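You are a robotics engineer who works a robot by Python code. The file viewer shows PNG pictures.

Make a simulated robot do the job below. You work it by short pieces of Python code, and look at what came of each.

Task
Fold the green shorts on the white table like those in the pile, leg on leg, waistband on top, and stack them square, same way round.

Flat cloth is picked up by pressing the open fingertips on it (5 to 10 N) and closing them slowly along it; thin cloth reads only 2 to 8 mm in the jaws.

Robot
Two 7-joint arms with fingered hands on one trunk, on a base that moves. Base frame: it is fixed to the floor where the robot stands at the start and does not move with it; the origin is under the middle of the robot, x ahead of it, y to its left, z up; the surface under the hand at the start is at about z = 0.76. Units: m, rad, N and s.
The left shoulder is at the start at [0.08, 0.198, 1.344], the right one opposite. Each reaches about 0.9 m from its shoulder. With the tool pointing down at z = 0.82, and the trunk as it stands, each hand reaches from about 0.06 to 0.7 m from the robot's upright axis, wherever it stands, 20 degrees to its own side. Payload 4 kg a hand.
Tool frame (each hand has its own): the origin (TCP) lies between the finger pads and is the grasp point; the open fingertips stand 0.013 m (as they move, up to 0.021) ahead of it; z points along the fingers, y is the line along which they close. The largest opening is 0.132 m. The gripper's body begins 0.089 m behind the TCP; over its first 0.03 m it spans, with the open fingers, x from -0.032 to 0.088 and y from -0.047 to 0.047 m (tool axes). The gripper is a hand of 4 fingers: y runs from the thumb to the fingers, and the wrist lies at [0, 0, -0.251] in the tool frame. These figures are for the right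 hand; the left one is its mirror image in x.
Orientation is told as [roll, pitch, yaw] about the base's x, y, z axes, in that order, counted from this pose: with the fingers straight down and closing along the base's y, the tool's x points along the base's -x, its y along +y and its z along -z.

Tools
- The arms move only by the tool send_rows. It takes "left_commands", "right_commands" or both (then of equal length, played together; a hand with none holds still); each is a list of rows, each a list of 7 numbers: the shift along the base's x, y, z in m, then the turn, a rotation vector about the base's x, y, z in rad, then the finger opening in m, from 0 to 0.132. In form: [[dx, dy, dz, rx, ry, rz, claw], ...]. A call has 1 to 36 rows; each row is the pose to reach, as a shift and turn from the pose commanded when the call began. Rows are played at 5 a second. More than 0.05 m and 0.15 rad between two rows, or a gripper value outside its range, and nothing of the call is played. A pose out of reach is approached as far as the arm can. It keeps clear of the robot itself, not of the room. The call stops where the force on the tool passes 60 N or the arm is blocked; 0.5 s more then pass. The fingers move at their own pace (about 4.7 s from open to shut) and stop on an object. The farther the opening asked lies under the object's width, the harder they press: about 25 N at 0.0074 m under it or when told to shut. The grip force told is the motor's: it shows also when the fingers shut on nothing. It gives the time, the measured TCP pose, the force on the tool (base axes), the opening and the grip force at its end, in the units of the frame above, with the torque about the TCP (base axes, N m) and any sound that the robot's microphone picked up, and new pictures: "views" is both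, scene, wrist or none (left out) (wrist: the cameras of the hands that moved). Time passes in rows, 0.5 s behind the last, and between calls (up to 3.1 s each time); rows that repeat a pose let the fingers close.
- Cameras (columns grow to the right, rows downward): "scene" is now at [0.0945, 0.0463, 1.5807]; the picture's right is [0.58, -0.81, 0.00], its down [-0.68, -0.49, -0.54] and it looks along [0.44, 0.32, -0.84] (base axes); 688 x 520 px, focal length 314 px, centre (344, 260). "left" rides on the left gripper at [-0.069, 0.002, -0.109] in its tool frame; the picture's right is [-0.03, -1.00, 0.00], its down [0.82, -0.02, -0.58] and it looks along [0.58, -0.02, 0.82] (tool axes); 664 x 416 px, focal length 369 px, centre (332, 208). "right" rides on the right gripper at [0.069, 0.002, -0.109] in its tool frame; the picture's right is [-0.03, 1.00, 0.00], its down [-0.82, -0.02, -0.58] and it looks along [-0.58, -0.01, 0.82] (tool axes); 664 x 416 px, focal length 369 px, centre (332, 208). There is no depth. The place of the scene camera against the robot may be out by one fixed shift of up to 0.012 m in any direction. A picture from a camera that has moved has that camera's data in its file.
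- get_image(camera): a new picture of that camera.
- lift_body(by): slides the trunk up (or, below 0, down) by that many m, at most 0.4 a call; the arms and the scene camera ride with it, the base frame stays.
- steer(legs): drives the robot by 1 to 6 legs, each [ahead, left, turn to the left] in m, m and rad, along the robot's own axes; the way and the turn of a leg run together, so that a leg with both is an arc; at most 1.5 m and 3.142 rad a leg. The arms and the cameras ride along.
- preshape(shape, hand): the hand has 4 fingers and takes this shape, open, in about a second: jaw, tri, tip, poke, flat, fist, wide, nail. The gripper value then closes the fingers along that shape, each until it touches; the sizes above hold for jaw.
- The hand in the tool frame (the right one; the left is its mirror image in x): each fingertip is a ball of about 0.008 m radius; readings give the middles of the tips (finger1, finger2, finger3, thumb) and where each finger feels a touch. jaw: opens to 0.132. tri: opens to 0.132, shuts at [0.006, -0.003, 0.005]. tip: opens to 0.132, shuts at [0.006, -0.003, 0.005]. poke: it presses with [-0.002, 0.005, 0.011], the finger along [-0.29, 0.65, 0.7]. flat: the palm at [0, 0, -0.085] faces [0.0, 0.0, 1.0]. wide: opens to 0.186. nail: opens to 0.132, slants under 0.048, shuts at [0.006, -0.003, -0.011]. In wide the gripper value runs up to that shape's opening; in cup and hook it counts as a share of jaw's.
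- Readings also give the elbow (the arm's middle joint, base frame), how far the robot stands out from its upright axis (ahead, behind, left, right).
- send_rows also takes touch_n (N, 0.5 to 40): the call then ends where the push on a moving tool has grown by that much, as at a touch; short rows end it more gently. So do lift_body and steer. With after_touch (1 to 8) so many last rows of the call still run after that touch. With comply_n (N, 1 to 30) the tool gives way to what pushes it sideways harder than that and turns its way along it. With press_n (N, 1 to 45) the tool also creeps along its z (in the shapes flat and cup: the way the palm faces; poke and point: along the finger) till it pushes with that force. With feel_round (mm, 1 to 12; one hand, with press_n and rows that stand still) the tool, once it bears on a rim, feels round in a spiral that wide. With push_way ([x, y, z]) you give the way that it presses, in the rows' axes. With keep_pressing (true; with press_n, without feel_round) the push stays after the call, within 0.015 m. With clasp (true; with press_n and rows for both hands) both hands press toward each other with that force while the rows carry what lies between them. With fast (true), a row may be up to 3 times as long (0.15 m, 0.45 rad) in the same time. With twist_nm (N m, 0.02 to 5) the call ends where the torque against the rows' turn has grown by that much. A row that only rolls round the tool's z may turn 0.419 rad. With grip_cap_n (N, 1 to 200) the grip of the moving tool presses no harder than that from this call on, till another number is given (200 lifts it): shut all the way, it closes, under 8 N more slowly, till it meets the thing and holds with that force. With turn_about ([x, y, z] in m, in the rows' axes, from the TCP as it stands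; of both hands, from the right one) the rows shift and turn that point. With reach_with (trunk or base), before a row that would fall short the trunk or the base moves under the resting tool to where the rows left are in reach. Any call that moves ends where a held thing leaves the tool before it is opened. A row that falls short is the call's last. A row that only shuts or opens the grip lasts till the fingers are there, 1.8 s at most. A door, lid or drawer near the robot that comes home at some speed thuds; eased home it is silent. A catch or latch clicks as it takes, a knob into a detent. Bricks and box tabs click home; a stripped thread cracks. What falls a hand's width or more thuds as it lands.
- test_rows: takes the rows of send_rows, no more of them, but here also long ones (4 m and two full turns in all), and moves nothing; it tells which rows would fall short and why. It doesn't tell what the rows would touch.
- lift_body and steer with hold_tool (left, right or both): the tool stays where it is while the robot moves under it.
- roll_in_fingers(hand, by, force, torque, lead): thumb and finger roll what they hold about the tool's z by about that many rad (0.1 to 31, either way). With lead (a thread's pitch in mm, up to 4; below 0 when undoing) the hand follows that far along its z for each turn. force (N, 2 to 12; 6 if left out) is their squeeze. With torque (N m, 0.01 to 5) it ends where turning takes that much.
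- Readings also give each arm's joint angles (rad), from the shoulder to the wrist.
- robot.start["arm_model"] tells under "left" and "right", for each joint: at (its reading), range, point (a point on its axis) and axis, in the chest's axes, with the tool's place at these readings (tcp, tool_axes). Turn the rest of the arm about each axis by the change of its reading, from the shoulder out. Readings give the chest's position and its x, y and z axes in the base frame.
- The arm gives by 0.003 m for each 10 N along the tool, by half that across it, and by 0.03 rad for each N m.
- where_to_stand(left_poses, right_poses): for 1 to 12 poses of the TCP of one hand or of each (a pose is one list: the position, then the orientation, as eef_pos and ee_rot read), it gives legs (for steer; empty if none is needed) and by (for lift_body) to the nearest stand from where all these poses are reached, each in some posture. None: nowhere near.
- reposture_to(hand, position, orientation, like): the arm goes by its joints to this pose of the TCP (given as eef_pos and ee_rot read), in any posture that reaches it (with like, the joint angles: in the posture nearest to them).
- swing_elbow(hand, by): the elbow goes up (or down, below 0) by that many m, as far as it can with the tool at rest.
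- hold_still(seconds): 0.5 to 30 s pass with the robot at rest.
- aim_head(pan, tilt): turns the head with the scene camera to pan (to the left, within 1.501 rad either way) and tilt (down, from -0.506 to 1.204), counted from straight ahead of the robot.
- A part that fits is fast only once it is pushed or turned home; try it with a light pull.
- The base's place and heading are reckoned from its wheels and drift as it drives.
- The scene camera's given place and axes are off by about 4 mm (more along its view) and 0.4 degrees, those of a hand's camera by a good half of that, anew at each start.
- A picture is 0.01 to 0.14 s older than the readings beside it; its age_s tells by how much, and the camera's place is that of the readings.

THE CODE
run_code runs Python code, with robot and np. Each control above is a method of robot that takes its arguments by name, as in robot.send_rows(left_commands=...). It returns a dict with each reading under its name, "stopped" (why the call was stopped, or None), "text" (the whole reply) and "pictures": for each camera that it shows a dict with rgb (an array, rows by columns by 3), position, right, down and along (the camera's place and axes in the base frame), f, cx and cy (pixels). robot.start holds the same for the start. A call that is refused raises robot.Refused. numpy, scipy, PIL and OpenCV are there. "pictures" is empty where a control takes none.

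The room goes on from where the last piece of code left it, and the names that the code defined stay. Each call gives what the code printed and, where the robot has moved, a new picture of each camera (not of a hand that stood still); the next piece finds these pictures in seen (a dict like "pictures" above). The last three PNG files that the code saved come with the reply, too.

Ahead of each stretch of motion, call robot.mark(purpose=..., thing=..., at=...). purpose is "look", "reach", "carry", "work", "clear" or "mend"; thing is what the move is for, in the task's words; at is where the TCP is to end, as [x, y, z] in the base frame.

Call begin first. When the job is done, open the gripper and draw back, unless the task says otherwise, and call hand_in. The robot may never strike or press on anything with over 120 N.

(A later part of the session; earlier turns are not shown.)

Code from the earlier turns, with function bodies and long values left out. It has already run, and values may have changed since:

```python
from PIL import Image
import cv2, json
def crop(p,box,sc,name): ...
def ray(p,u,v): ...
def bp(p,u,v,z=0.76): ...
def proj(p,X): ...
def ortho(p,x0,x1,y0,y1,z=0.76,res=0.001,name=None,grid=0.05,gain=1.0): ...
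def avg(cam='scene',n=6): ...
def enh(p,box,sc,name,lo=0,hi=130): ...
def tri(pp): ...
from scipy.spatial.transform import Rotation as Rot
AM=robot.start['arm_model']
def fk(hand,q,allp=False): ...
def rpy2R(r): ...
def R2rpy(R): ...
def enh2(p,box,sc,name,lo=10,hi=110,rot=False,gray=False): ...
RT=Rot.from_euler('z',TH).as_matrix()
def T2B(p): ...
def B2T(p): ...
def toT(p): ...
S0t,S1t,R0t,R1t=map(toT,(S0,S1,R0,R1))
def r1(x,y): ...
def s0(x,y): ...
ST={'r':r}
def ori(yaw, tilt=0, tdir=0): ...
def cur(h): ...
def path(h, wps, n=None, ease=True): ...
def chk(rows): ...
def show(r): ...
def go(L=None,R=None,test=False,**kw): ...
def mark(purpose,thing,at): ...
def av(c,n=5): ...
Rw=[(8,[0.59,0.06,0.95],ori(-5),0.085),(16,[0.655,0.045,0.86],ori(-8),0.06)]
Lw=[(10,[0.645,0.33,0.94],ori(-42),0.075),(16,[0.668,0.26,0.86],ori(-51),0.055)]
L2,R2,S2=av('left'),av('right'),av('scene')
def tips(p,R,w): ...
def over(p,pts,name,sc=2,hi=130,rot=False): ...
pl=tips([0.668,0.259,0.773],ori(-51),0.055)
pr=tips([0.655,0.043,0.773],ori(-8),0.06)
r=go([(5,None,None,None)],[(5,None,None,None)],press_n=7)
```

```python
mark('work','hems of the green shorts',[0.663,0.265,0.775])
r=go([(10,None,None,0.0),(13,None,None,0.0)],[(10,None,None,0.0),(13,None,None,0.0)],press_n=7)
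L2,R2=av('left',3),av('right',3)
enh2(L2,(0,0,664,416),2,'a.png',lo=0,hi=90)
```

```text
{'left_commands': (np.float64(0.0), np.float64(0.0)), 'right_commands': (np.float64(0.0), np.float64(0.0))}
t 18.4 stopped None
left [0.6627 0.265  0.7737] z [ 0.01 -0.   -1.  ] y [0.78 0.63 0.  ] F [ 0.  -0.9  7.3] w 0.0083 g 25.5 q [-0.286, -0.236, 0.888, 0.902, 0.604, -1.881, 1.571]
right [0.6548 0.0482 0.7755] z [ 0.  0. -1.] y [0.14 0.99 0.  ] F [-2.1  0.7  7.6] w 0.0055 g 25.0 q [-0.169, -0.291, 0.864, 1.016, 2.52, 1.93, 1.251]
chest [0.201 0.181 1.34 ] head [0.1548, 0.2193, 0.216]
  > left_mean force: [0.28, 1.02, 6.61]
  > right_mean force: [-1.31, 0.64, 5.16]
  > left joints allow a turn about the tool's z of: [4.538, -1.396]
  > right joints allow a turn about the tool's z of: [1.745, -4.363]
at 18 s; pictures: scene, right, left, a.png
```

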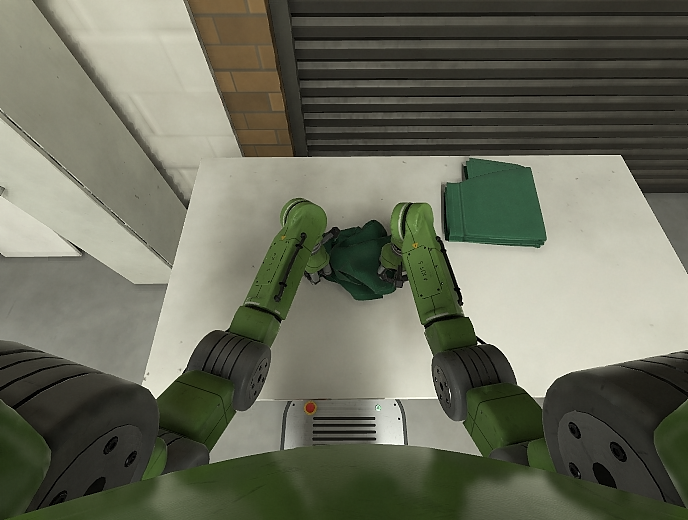

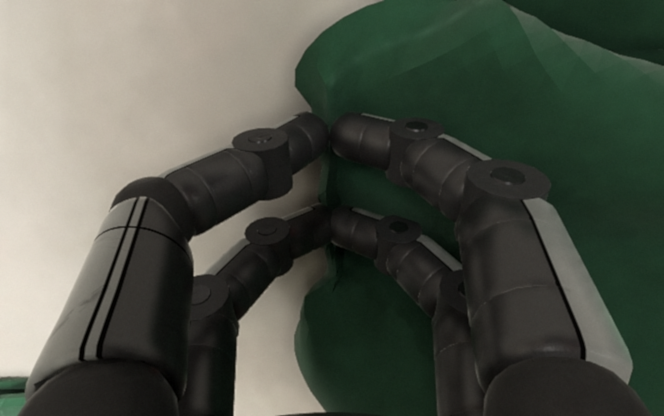

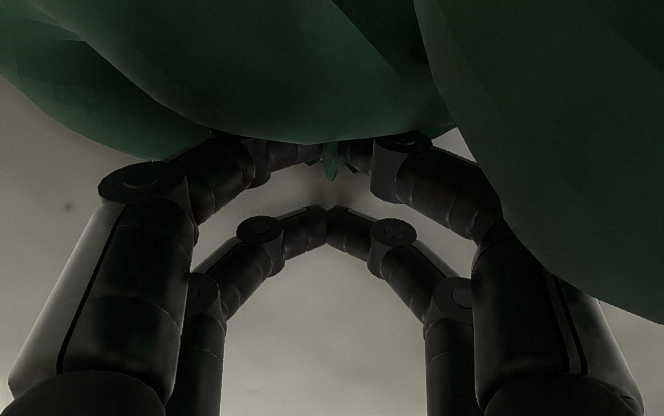

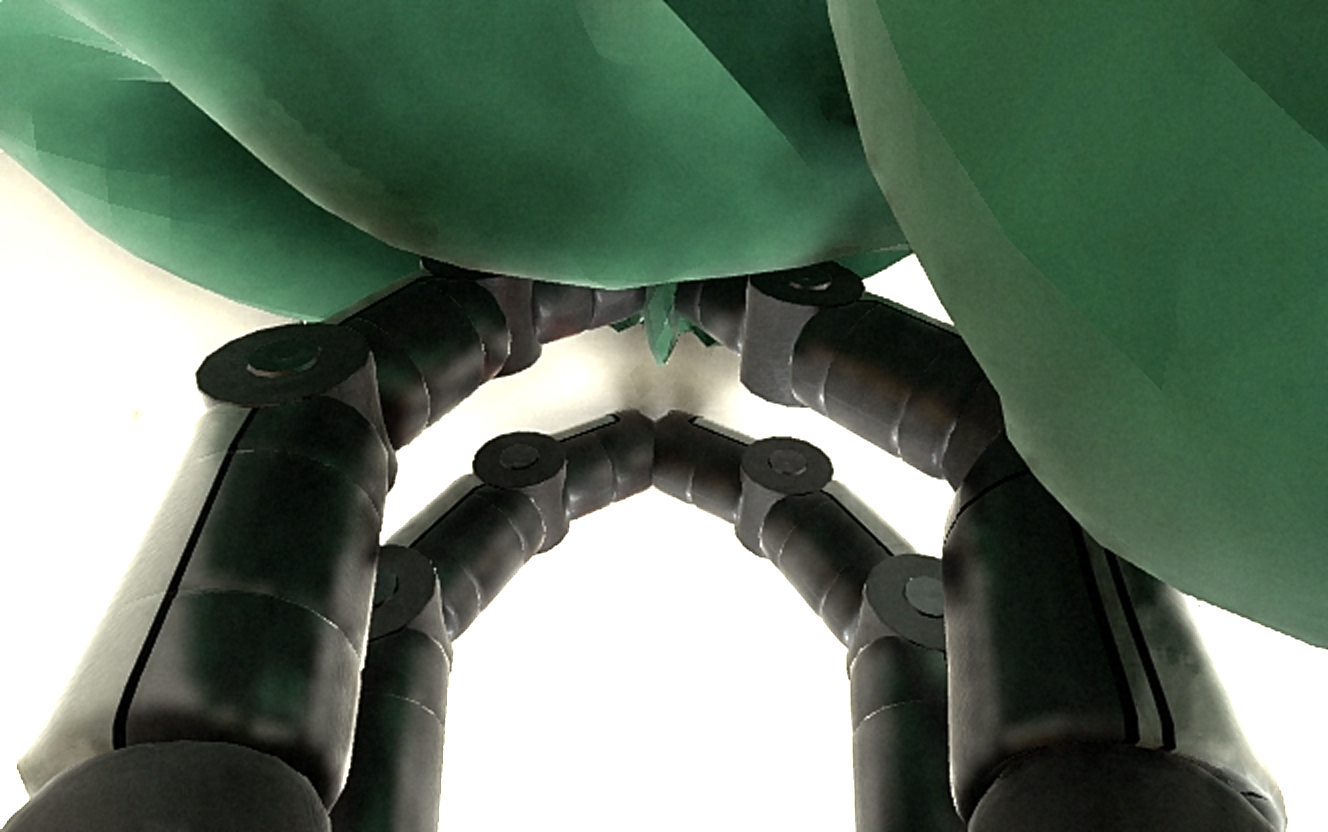

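```python
Lw=[(3,[0.66,0.29,0.81],None,None),(11,[0.66,0.40,1.0],ori(-60,30),None),(20,[0.72,0.45,1.2],ori(-70,65),None)]
Rw=[(3,[0.655,0.048,0.825],None,None),(11,[0.66,0.05,1.02],ori(0,30),None),(20,[0.72,0.06,1.2],ori(10,65),None)]
t=go(Lw,Rw,test=True)
if 'every row is in reach' in t['text']:
    mark('work','green shorts, lift to unfold',[0.72,0.45,1.2])
    r=go(Lw,Rw)
```

```text
{'left_commands': (np.float64(0.03), np.float64(0.087)), 'right_commands': (np.float64(0.026), np.float64(0.087))}
every row is in reach
left fingertips at the last pose, as now bent (base frame): [[0.617, 0.582, 1.208], [0.603, 0.612, 1.195], [0.6, 0.608, 1.186], [0.612, 0.575, 1.193]]
right fingertips at the last pose, as now bent (base frame): [[0.684, 0.215, 1.179], [0.697, 0.221, 1.212], [0.7, 0.213, 1.213], [0.689, 0.201, 1.181]]
{'left_commands': (np.float64(0.03), np.float64(0.087)), 'right_commands': (np.float64(0.026), np.float64(0.087))}
t 22.1 stopped stopped in row 15 (right hand): the arm was blocked; the commanded pose is now the measured one
left [0.6695 0.4138 1.0501] z [ 0.62  0.01 -0.78] y [0.69 0.46 0.56] F [ 1.9  1.6 -2.4] w 0.0081 g 24.7 q [0.141, -0.831, 1.21, 1.868, 0.695, -1.915, 0.986]
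right [0.67   0.0516 1.0653] z [ 0.62 -0.01 -0.78] y [-0.02  1.   -0.03] F [-1.4 -0.1 -0.2] w 0.0055 g 24.7 q [-0.295, -0.81, 1.286, 1.801, 2.292, 1.997, 1.094]
chest [0.202 0.182 1.34 ] head [0.1548, 0.2193, 0.216]
  > left joints allow a turn about the tool's z of: [4.189, -0.175]
  > right joints allow a turn about the tool's z of: [2.269, -4.189]
  > the left upper arm leant on something, up to 53 N
  > hardest press of base, trunk or arm so far: 51 N
  > stops so far: 1
  > stopped in row 15 (right hand): the arm was blocked; the commanded pose is now the measured one
at 22 s; hardest press of base, trunk or arm so far: 51 N; pictures: scene, right, left
```

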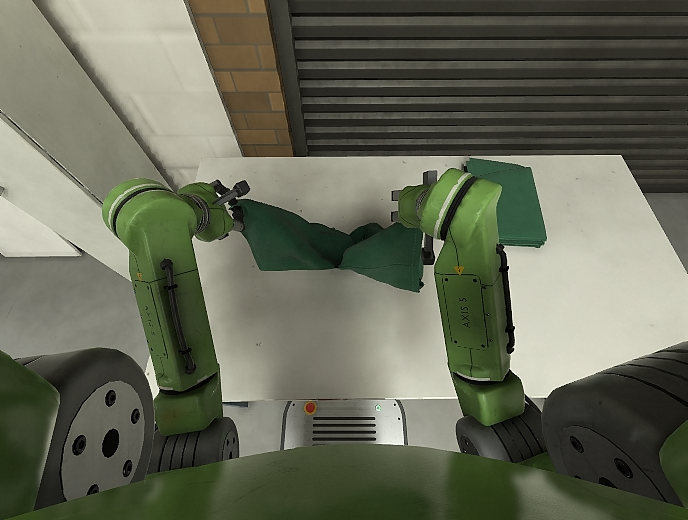

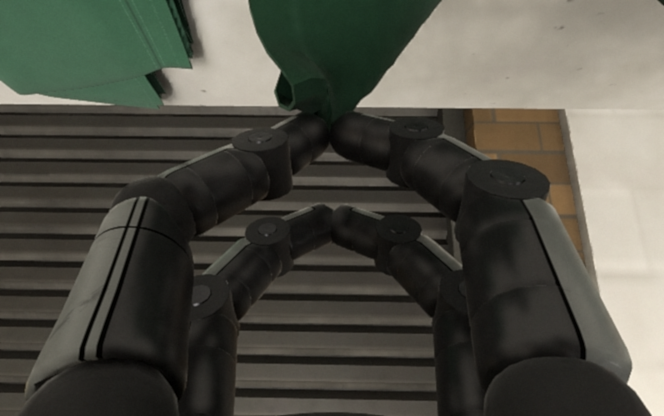

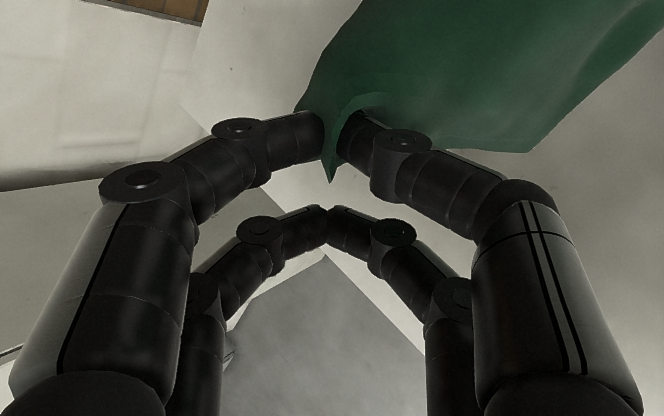

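```python
def jac(h,q):
    m=AM[h];R=np.eye(3);t=np.zeros(3);ax=[];pt=[]
    for i in range(7):
        a=np.array(m['axis'][i]);a=a/np.linalg.norm(a);p=np.array(m['point'][i])
        pt.append(R@p+t);ax.append(R@a)
        Ri=Rot.from_rotvec(a*(q[i]-m['at'][i])).as_matrix();t=R@(p-Ri@p)+t;R=R@Ri
    P=R@np.array(m['tcp'])+t;O=R@np.array(m['tool_axes']).T
    J=np.array([np.r_[np.cross(a,P-p),a] for a,p in zip(ax,pt)]).T
    return P,O,J,np.array(pt)
def ikstep(h,q,P,O,it=12):
    q=np.array(q,float);rg=np.array(AM[h]['range'])
    for k in range(it):
        p,o,J,pt=jac(h,q);e=np.r_[P-p,Rot.from_matrix(O@o.T).as_rotvec()]
        w=np.ones(7)
        for _ in range(3):
            Jw=J*w;dq=w*(Jw.T@np.linalg.solve(Jw@Jw.T+1e-5*np.eye(6),e))
            bad=((q+dq<rg[:,0]+0.03)&(dq<0))|((q+dq>rg[:,1]-0.03)&(dq>0))
            if not bad.any():break
            w[bad]=0
        q+=np.clip(dq,-.2,.2)
    p,o,J,pt=jac(h,q)
    return q,np.linalg.norm(P-p)+0.1*Rot.from_matrix(O@o.T).magnitude(),pt
def chestT(r=None):
    r=r or ST['r'];return B2T(r['chest position']),RT.T@np.array(r['chest axes']).T
def sim(h,wps,every=3,verbose=True):
    rows=path(h,wps);p0,R0_,_=cur(h);c,Rc=chestT();q=ST['r'][h+'_joint angles'];out=[]
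    for i,w in enumerate(rows):
        P=p0+B2T(w[:3]);O=Rot.from_rotvec(B2T(w[3:6])).as_matrix()@R0_
        q,e,pt=ikstep(h,q,Rc.T@(P-c),Rc.T@O,5)
        out.append((q,e,pt))
        if verbose and (i%every==every-1 or i==len(rows)-1): print(h,i+1,q.round(2),'err %.3f'%e,'j3',pt[2].round(3),'j4z %.2f'%(pt[3][2]+c[2]))
    return out
for h in ['left','right']:
    print(h,jac(h,r[h+'_joint angles'])[3].round(3))
# check of the min-norm guess against the last move
for h,q0 in [('left',[-0.286,-0.236,0.888,0.902,0.604,-1.881,1.571]),('right',[-0.169,-0.291,0.864,1.016,2.52,1.93,1.251])]:
    P0,O0=fk(h,q0);P1,O1=fk(h,r[h+'_joint angles']);q=q0;rv=Rot.from_matrix(O1@O0.T).as_rotvec()
    for s in np.linspace(0,1,15): q,e,pt=ikstep(h,q,P0+(P1-P0)*s,Rot.from_rotvec(rv*s).as_matrix()@O0)
    print(q.round(2),r[h+'_joint angles'])
Lw=[(6,[0.79,0.43,1.11],ori(-64,42),None),(13,[0.87,0.46,1.22],ori(-70,55),None)]
Rw=[(6,[0.79,0.055,1.12],ori(4,42),None),(13,[0.87,0.07,1.22],ori(10,55),None)]
sim('left',Lw);sim('right',Rw);
S3=av('scene');enh2(S3,(210,170,450,320),5,'a.png',hi=120)
```

```text
left [[ 0.078  0.196  0.1  ]
 [ 0.078  0.196  0.   ]
 [-0.044  0.179 -0.113]
 [ 0.051  0.193 -0.256]
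 [ 0.148  0.206 -0.222]
 [ 0.308  0.229 -0.092]
 [ 0.352  0.23  -0.147]]
right [[ 0.078 -0.199  0.1  ]
 [ 0.078 -0.199  0.   ]
 [-0.038 -0.234 -0.116]
 [ 0.067 -0.202 -0.248]
 [ 0.16  -0.174 -0.212]
 [ 0.311 -0.128 -0.077]
 [ 0.354 -0.129 -0.132]]
[ 0.14 -0.84  1.22  1.86  0.69 -1.91  0.98] [0.141, -0.831, 1.21, 1.868, 0.695, -1.915, 0.986]
[-0.3  -0.83  1.3   1.79  2.3   1.98  1.1 ] [-0.295, -0.81, 1.286, 1.801, 2.292, 1.997, 1.094]
left 3 [ 0.15 -0.63  1.27  1.65  0.72 -1.95  1.  ] err 0.000 j3 [-0.02   0.182 -0.135] j4z 1.09
left 6 [ 0.15 -0.35  1.29  1.39  0.74 -1.96  0.98] err 0.000 j3 [ 0.021  0.188 -0.157] j4z 1.11
left 9 [ 0.18 -0.17  1.27  1.29  0.75 -1.91  0.9 ] err 0.000 j3 [ 0.051  0.191 -0.165] j4z 1.13
left 12 [ 0.21 -0.02  1.24  1.23  0.75 -1.84  0.81] err 0.000 j3 [ 0.075  0.196 -0.168] j4z 1.15
left 13 [ 0.21  0.    1.23  1.22  0.75 -1.82  0.79] err 0.000 j3 [ 0.079  0.197 -0.168] j4z 1.15
right 3 [-0.25 -0.61  1.34  1.59  2.31  2.    1.04] err 0.000 j3 [-0.015 -0.222 -0.137] j4z 1.10
right 6 [-0.21 -0.34  1.34  1.34  2.35  1.98  1.  ] err 0.000 j3 [ 0.024 -0.21  -0.158] j4z 1.12
right 9 [-0.21 -0.17  1.32  1.24  2.37  1.9   0.99] err 0.000 j3 [ 0.051 -0.205 -0.166] j4z 1.14
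right 12 [-0.22 -0.04  1.29  1.18  2.39  1.81  0.98] err 0.000 j3 [ 0.072 -0.2   -0.168] j4z 1.15
right 13 [-0.23 -0.02  1.28  1.17  2.4   1.8   0.98] err 0.000 j3 [ 0.076 -0.199 -0.168] j4z 1.16
at 24 s; hardest press of base, trunk or arm so far: 51 N; pictures: a.png
```

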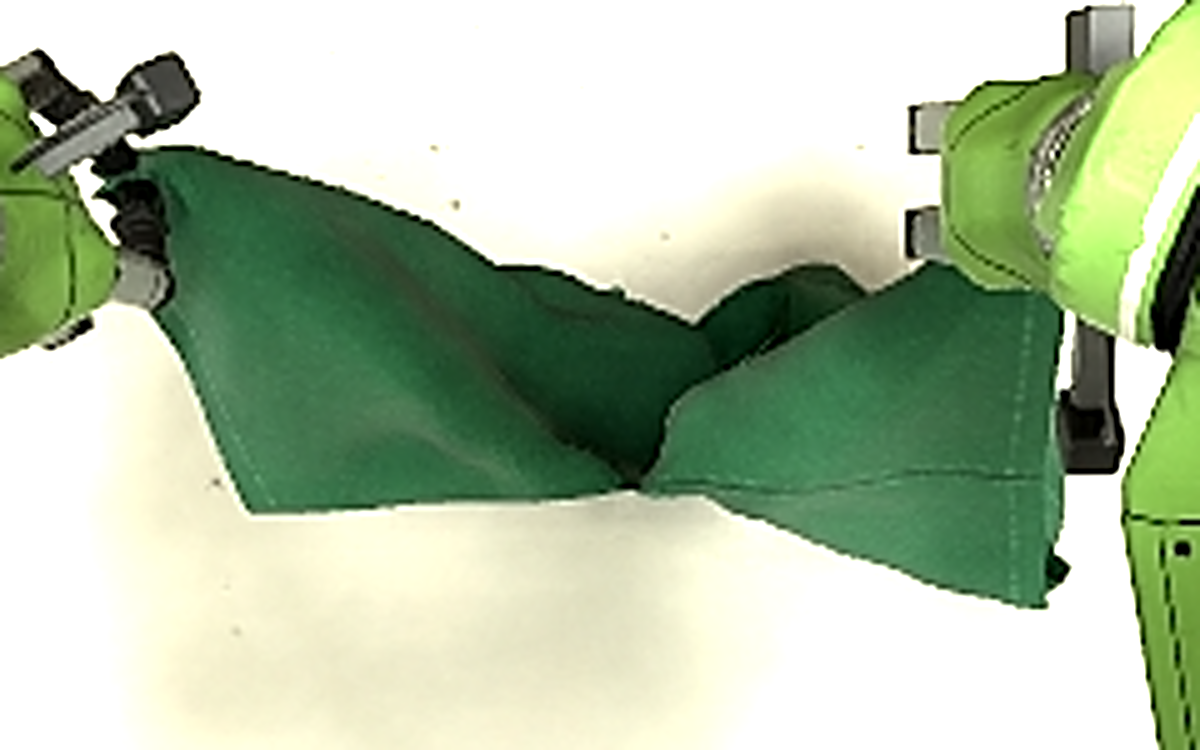

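```python
mark('work','green shorts, lift to unfold',[0.87,0.46,1.22])
r=go(Lw,Rw)
S3=av('scene');enh2(S3,(200,80,480,300),4,'a.png',hi=120)
```

```text
{'left_commands': (np.float64(0.028), np.float64(0.045)), 'right_commands': (np.float64(0.027), np.float64(0.045))}
t 27.7 stopped None
left [0.8701 0.4606 1.2194] z [ 0.82 -0.   -0.57] y [0.54 0.34 0.77] F [1.5 1.  0.9] w 0.0081 g 24.5 q [0.213, -0.016, 1.251, 1.225, 0.749, -1.824, 0.792]
right [0.8703 0.0697 1.2205] z [ 0.82  0.   -0.57] y [-0.1   0.98 -0.14] F [ 0.4  0.4 -1.4] w 0.0055 g 24.4 q [-0.223, -0.019, 1.271, 1.201, 2.391, 1.813, 0.969]
chest [0.205 0.182 1.34 ] head [0.1548, 0.2193, 0.216]
  > left joints allow a turn about the tool's z of: [4.014, -2.269]
  > right joints allow a turn about the tool's z of: [2.094, -4.014]
  > the left upper arm leant on something, up to 29 N
  > hardest press of base, trunk or arm so far: 51 N
  > stops so far: 1
at 30 s; hardest press of base, trunk or arm so far: 51 N; pictures: scene, right, left, a.png
```

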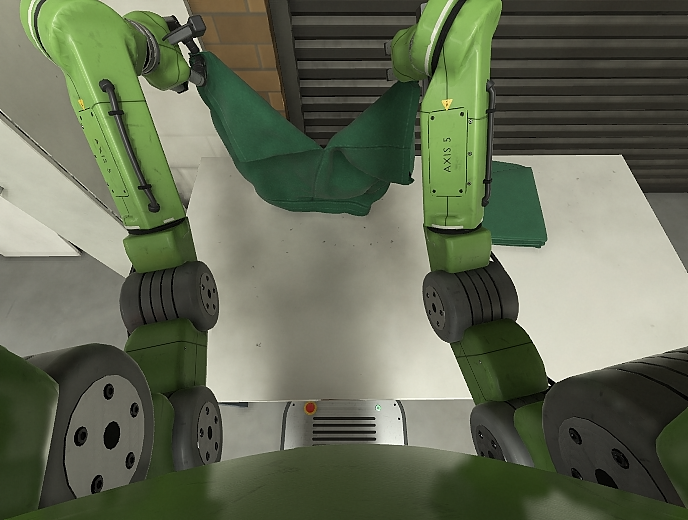

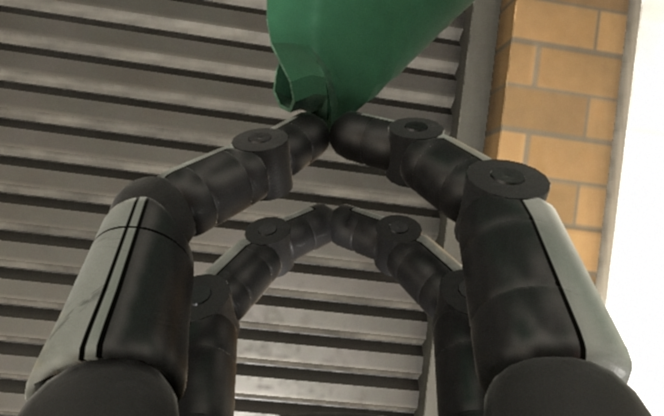

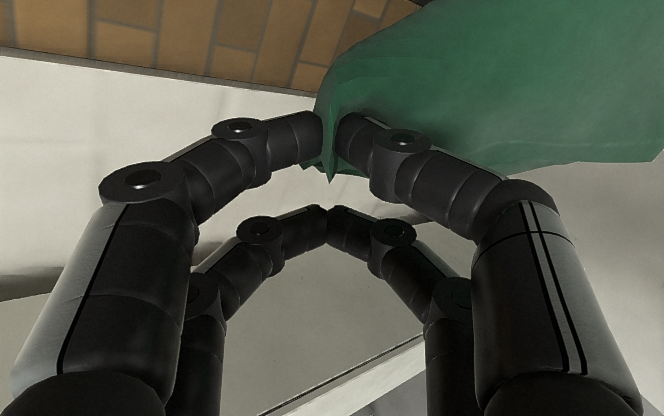

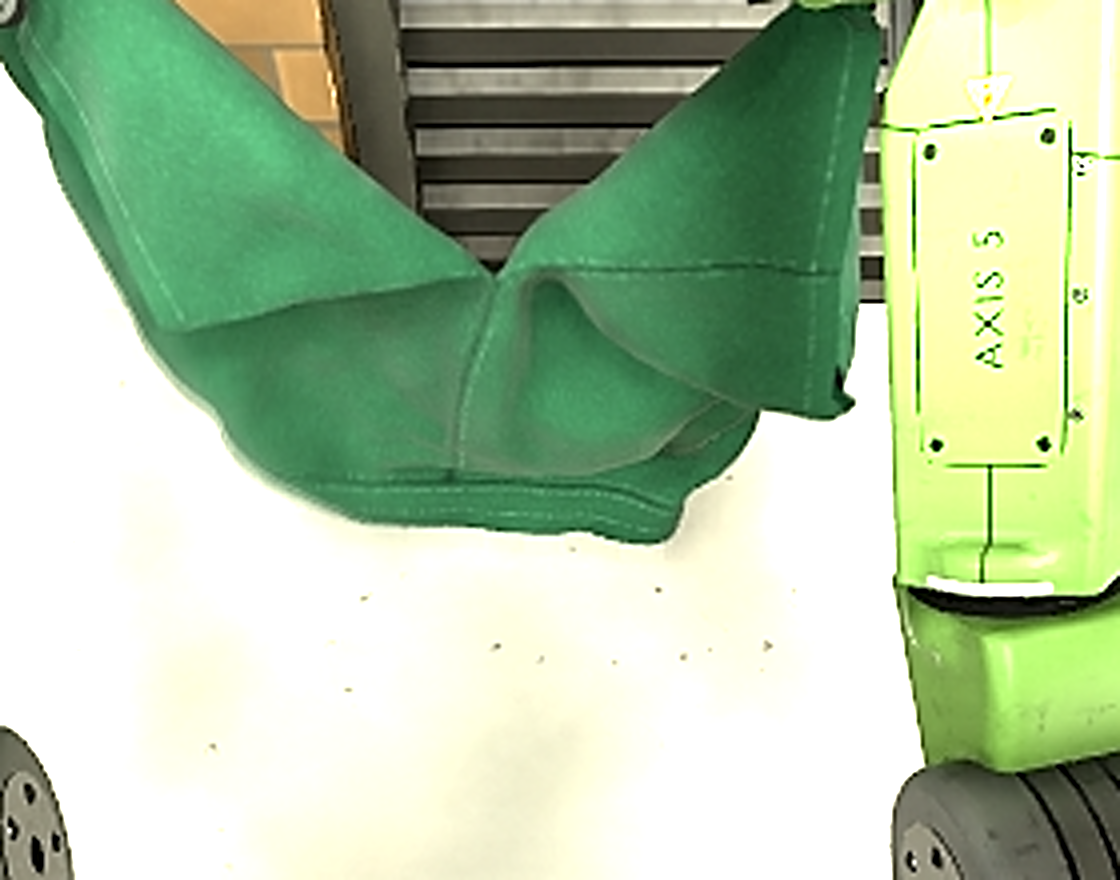

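```python
S3=av('scene',12);enh2(S3,(240,130,420,225),7,'a.png',lo=25,hi=95,gray=True)
Lw=[(4,[0.88,0.46,1.15],ori(-70,45),None),(12,[0.72,0.48,0.97],ori(-70,18),None),(20,[0.53,0.49,0.82],ori(-70,0),None)]
Rw=[(4,[0.88,0.07,1.15],ori(10,45),None),(12,[0.72,0.05,0.97],ori(10,18),None),(20,[0.53,0.04,0.82],ori(10,0),None)]
sim('left',Lw);sim('right',Rw);
for z in (0.76,0.8,0.84):print([bp(S3,u,v,z).round(3) for u,v in [(290,210),(367,214),(323,149)]])
```

```text
left 3 [ 0.2   0.03  1.2   1.13  0.73 -1.85  0.8 ] err 0.000 j3 [ 0.083  0.197 -0.168] j4z 1.15
left 6 [ 0.2  -0.02  1.19  1.08  0.75 -1.94  0.82] err 0.000 j3 [ 0.075  0.196 -0.168] j4z 1.14
left 9 [ 0.24 -0.21  1.24  1.12  0.81 -2.08  0.86] err 0.000 j3 [ 0.045  0.188 -0.164] j4z 1.12
left 12 [ 0.28 -0.4   1.26  1.18  0.84 -2.16  0.85] err 0.000 j3 [ 0.016  0.179 -0.154] j4z 1.10
left 15 [ 0.33 -0.6   1.22  1.29  0.81 -2.17  0.79] err 0.000 j3 [-0.012  0.166 -0.138] j4z 1.08
left 18 [ 0.4  -0.75  1.12  1.38  0.75 -2.12  0.69] err 0.000 j3 [-0.027  0.153 -0.123] j4z 1.07
left 20 [ 0.43 -0.78  1.07  1.4   0.71 -2.09  0.64] err 0.000 j3 [-0.029  0.148 -0.119] j4z 1.07
right 3 [-0.21  0.03  1.22  1.1   2.41  1.84  0.96] err 0.000 j3 [ 0.083 -0.198 -0.168] j4z 1.15
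right 6 [-0.2  -0.03  1.21  1.06  2.4   1.93  0.93] err 0.000 j3 [ 0.074 -0.199 -0.168] j4z 1.14
right 9 [-0.19 -0.23  1.27  1.11  2.36  2.06  0.86] err 0.000 j3 [ 0.04  -0.206 -0.163] j4z 1.12
right 12 [-0.18 -0.45  1.3   1.19  2.34  2.14  0.82] err 0.000 j3 [ 0.007 -0.212 -0.152] j4z 1.10
right 15 [-0.2  -0.67  1.26  1.31  2.37  2.14  0.84] err 0.000 j3 [-0.024 -0.219 -0.132] j4z 1.09
right 18 [-0.22 -0.83  1.17  1.4   2.42  2.08  0.9 ] err 0.000 j3 [-0.043 -0.225 -0.113] j4z 1.08
right 20 [-0.23 -0.88  1.12  1.42  2.45  2.05  0.93] err 0.000 j3 [-0.047 -0.227 -0.108] j4z 1.08
[array([0.889, 0.35 , 0.76 ]), array([0.873, 0.109, 0.76 ]), array([1.149, 0.254, 0.76 ])]
[array([0.86 , 0.342, 0.8  ]), array([0.845, 0.113, 0.8  ]), array([1.107, 0.251, 0.8  ])]
[array([0.831, 0.333, 0.84 ]), array([0.817, 0.116, 0.84 ]), array([1.066, 0.247, 0.84 ])]
at 32 s; hardest press of base, trunk or arm so far: 51 N; pictures: a.png
```

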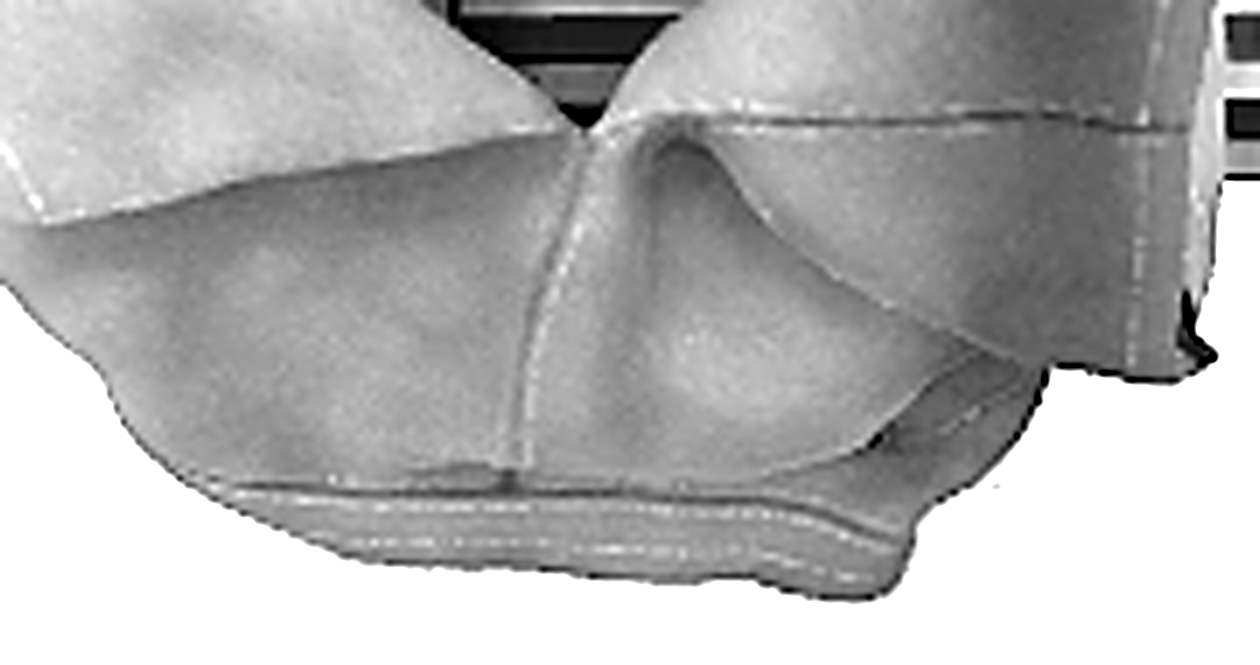

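```python
Lw=[(4,[0.90,0.465,1.15],ori(-70,45),None),(12,[0.75,0.48,0.97],ori(-70,12),None),(21,[0.555,0.49,0.82],ori(-70,18,180),None)]
Rw=[(4,[0.90,0.065,1.15],ori(10,45),None),(12,[0.75,0.05,0.97],ori(10,12),None),(21,[0.555,0.04,0.82],ori(10,18,180),None)]
sim('left',Lw);sim('right',Rw);
t=go(Lw,Rw,test=True)
```

```text
left 3 [ 0.2   0.1   1.16  1.07  0.72 -1.82  0.78] err 0.000 j3 [ 0.095  0.2   -0.167] j4z 1.16
left 6 [ 0.2   0.09  1.14  0.99  0.74 -1.92  0.81] err 0.000 j3 [ 0.094  0.2   -0.167] j4z 1.15
left 9 [ 0.22 -0.04  1.2   0.96  0.81 -2.1   0.88] err 0.000 j3 [ 0.071  0.195 -0.167] j4z 1.14
left 12 [ 0.24 -0.18  1.24  0.94  0.86 -2.24  0.93] err 0.000 j3 [ 0.049  0.189 -0.165] j4z 1.12
left 15 [ 0.26 -0.32  1.26  0.92  0.88 -2.35  0.96] err 0.000 j3 [ 0.027  0.183 -0.159] j4z 1.11
left 18 [ 0.29 -0.43  1.24  0.9   0.86 -2.42  0.97] err 0.000 j3 [ 0.011  0.176 -0.152] j4z 1.10
left 21 [ 0.31 -0.47  1.19  0.88  0.83 -2.43  0.96] err 0.000 j3 [ 0.006  0.173 -0.149] j4z 1.09
right 3 [-0.19  0.09  1.18  1.05  2.43  1.8   0.97] err 0.000 j3 [ 0.093 -0.196 -0.167] j4z 1.16
right 6 [-0.18  0.08  1.17  0.97  2.42  1.91  0.92] err 0.000 j3 [ 0.091 -0.196 -0.167] j4z 1.15
right 9 [-0.17 -0.07  1.23  0.95  2.36  2.09  0.83] err 0.000 j3 [ 0.067 -0.2   -0.168] j4z 1.14
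right 12 [-0.16 -0.22  1.28  0.93  2.31  2.23  0.75] err 0.000 j3 [ 0.042 -0.204 -0.164] j4z 1.13
right 15 [-0.16 -0.38  1.31  0.91  2.27  2.34  0.69] err 0.000 j3 [ 0.018 -0.208 -0.156] j4z 1.11
right 18 [-0.16 -0.5   1.3   0.88  2.26  2.4   0.65] err 0.000 j3 [-0.001 -0.211 -0.147] j4z 1.10
right 21 [-0.16 -0.55  1.27  0.86  2.27  2.41  0.64] err 0.000 j3 [-0.008 -0.213 -0.143] j4z 1.09
{'left_commands': (np.float64(0.034), np.float64(0.077)), 'right_commands': (np.float64(0.034), np.float64(0.077))}
every row is in reach
left fingertips at the last pose, as now bent (base frame): [[0.452, 0.586, 0.814], [0.431, 0.615, 0.819], [0.423, 0.61, 0.822], [0.439, 0.577, 0.818]]
right fingertips at the last pose, as now bent (base frame): [[0.513, 0.157, 0.823], [0.546, 0.168, 0.813], [0.549, 0.16, 0.812], [0.519, 0.143, 0.821]]
at 32 s; hardest press of base, trunk or arm so far: 51 N; pictures: scene
```

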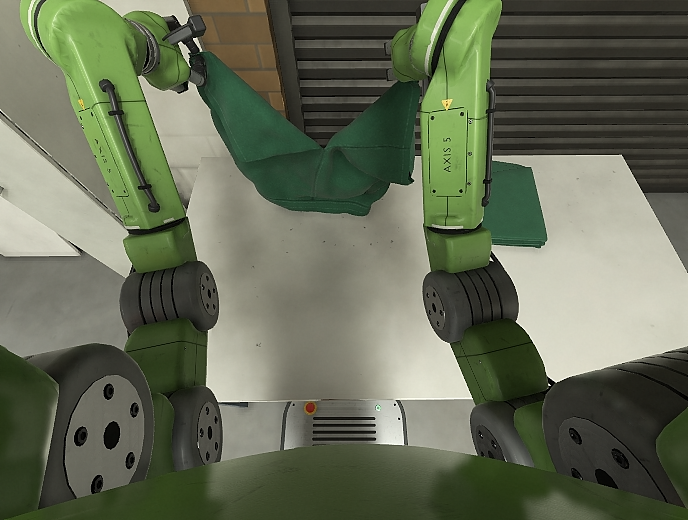

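```python
Lw=[(4,[0.845,0.465,1.15],ori(-70,40),None),(12,[0.70,0.485,0.97],ori(-70,6),None),(21,[0.53,0.495,0.81],ori(-70,24,180),None)]
Rw=[(4,[0.845,0.065,1.15],ori(10,40),None),(12,[0.70,0.05,0.97],ori(10,6),None),(21,[0.53,0.04,0.83],ori(10,24,180),None)]
o=sim('left',Lw,verbose=False)+sim('right',Rw,verbose=False)
print(min(x[2][2][0] for x in o),max(x[1] for x in o))
mark('work','green shorts, lay them out',[0.53,0.495,0.81])
r=go(Lw,Rw)
S4=av('scene');ortho(S4,0.3,1.15,-0.2,0.7,z=0.77,res=0.0008,name='a.png',gain=2.0)
```

```text
-0.012891756030780549 4.806305271094593e-16
{'left_commands': (np.float64(0.032), np.float64(0.08)), 'right_commands': (np.float64(0.031), np.float64(0.08))}
t 36.8 stopped None
left [0.5297 0.4947 0.8113] z [-0.41  0.   -0.91] y [ 0.86  0.34 -0.38] F [0.4 0.5 0.6] w 0.0078 g 24.6 q [0.321, -0.456, 1.175, 0.824, 0.864, -2.52, 1.007]
right [0.5288 0.0396 0.8304] z [-0.41  0.   -0.91] y [-0.16  0.99  0.07] F [1.3 1.3 0.1] w 0.0055 g 24.6 q [-0.159, -0.597, 1.382, 0.752, 2.194, 2.541, 0.552]
chest [0.203 0.182 1.339] head [0.1548, 0.2193, 0.216]
  > left joints allow a turn about the tool's z of: [4.189, -2.094]
  > right joints allow a turn about the tool's z of: [2.618, -3.665]
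  > hardest press of base, trunk or arm so far: 51 N
  > stops so far: 1
at 37 s; hardest press of base, trunk or arm so far: 51 N; pictures: scene, right, left, a.png
```

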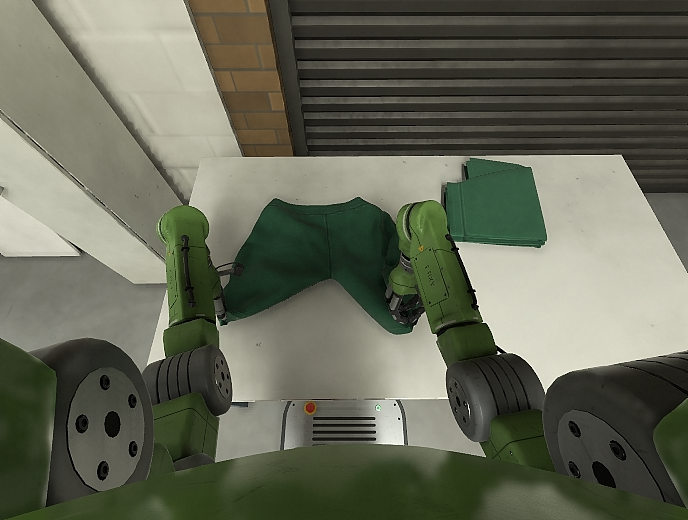

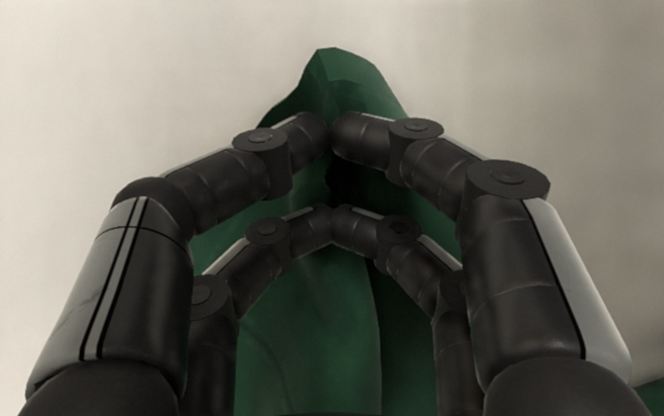

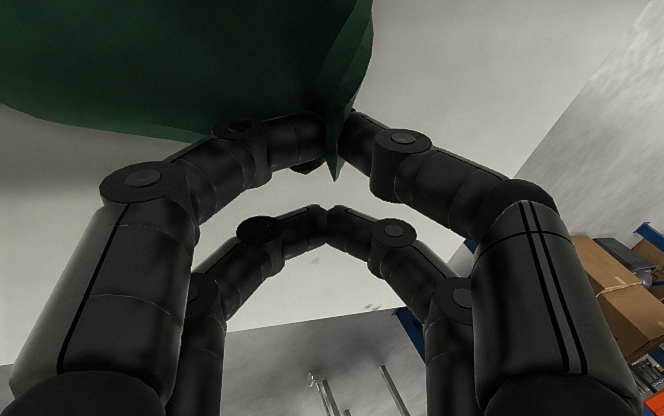

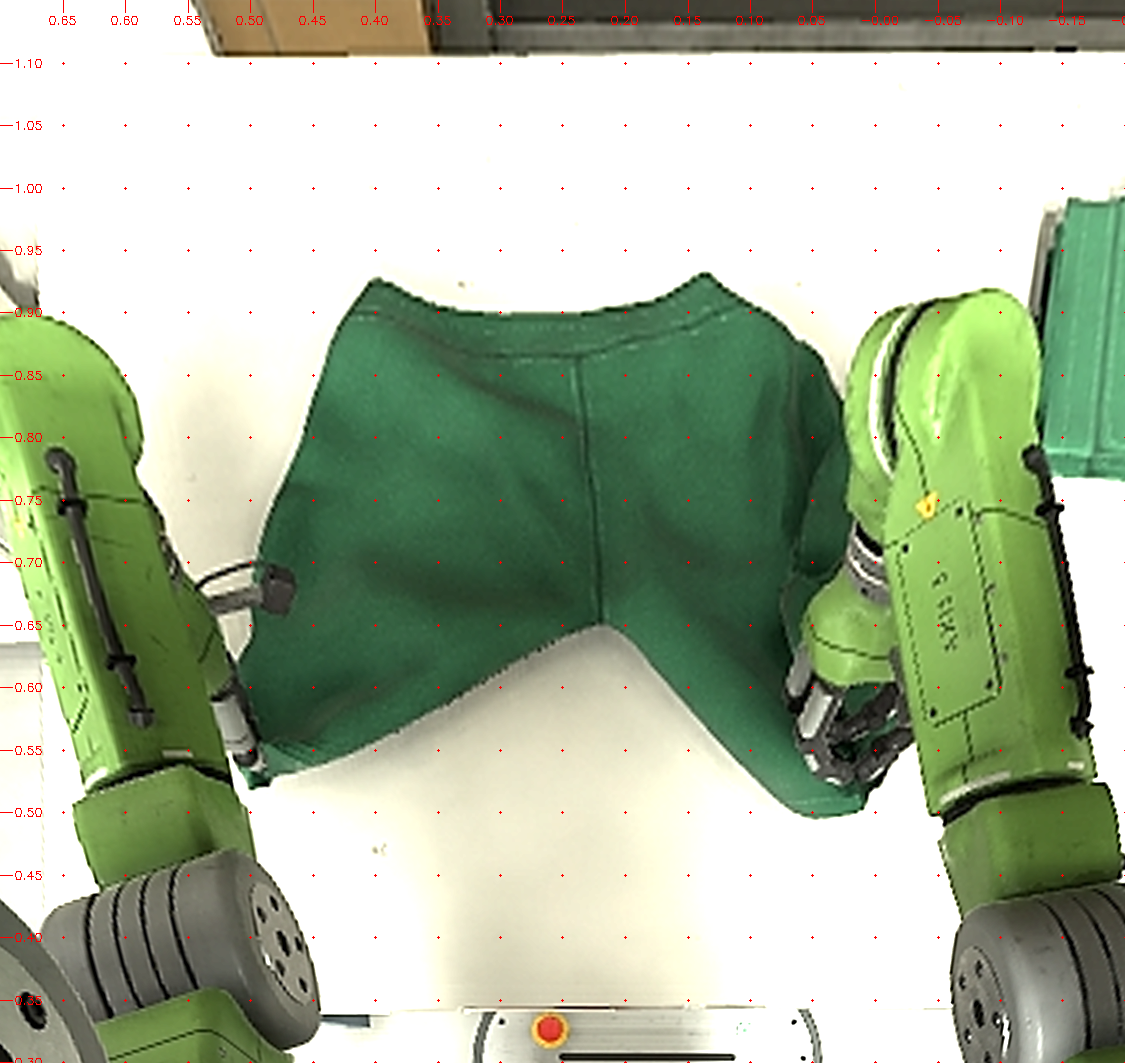

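```python
mark('clear','hems of the green shorts',[0.53,0.495,0.81])
r=go([(3,[0.53,0.495,0.80],None,0.025),(6,None,None,0.045)],[(3,[0.53,0.04,0.815],None,0.025),(6,None,None,0.045)])
Lw=[(4,[0.55,0.51,0.88],ori(-75,15,180),0.05),(14,[0.76,0.47,0.93],ori(-100,5),0.05)]
Rw=[(4,[0.55,0.03,0.90],ori(8,15,180),0.05),(14,[0.76,0.03,0.94],ori(-15,5),0.05)]
o=sim('left',Lw,verbose=False)+sim('right',Rw,verbose=False)
print(min(x[2][2][0] for x in o),max(x[1] for x in o))
mark('reach','waistband corners of the green shorts',[0.76,0.47,0.93])
r=go(Lw,Rw)
S4=av('scene');R4=av('right');ortho(S4,0.3,1.15,-0.2,0.7,z=0.77,res=0.0008,name='a.png',gain=2.0)
enh2(R4,(0,0,664,416),2,'b.png',lo=5,hi=130,rot=True)
```

```text
{'left_commands': (np.float64(0.005), np.float64(0.0)), 'right_commands': (np.float64(0.007), np.float64(0.0))}
t 38.9 stopped None
left [0.5304 0.4951 0.7997] z [-0.41  0.   -0.91] y [ 0.86  0.34 -0.38] F [-0.   0.4  1.3] w 0.0455 g 0.1 q [0.321, -0.428, 1.124, 0.826, 0.831, -2.477, 0.976]
right [0.5299 0.0397 0.815 ] z [-0.41  0.   -0.91] y [-0.16  0.99  0.07] F [ 0.7  0.  -0.1] w 0.0439 g 0.0 q [-0.159, -0.557, 1.307, 0.763, 2.231, 2.494, 0.586]
chest [0.202 0.182 1.339] head [0.1548, 0.2193, 0.216]
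  > left_mean force: [-0.1, 0.43, 1.22]
  > right_mean force: [0.7, 0.28, -0.19]
  > left joints allow a turn about the tool's z of: [4.189, -2.269]
  > right joints allow a turn about the tool's z of: [2.618, -3.665]
  > hardest press of base, trunk or arm so far: 51 N
  > stops so far: 1
-0.038088757266264414 7.49712138651747e-16
{'left_commands': (np.float64(0.028), np.float64(0.069)), 'right_commands': (np.float64(0.027), np.float64(0.067))}
t 42.3 stopped None
left [0.7601 0.4699 0.9304] z [ 0.09  0.   -1.  ] y [ 0.98 -0.18  0.09] F [-0.5  1.   2. ] w 0.0497 g 0.0 q [0.199, -0.023, 1.114, 0.789, 0.824, -2.248, 0.438]
right [0.7597 0.0301 0.9402] z [ 0.09  0.   -1.  ] y [0.25 0.97 0.02] F [-0.1  0.8 -0.4] w 0.0494 g 0.0 q [-0.103, -0.024, 1.066, 0.895, 2.262, 2.346, 1.054]
chest [0.204 0.182 1.337] head [0.1548, 0.2193, 0.216]
  > left joints allow a turn about the tool's z of: [3.665, -2.793]
  > right joints allow a turn about the tool's z of: [2.094, -4.189]
  > hardest press of base, trunk or arm so far: 51 N
  > stops so far: 1
at 42 s; hardest press of base, trunk or arm so far: 51 N; pictures: scene, right, left, a.png, b.png
```

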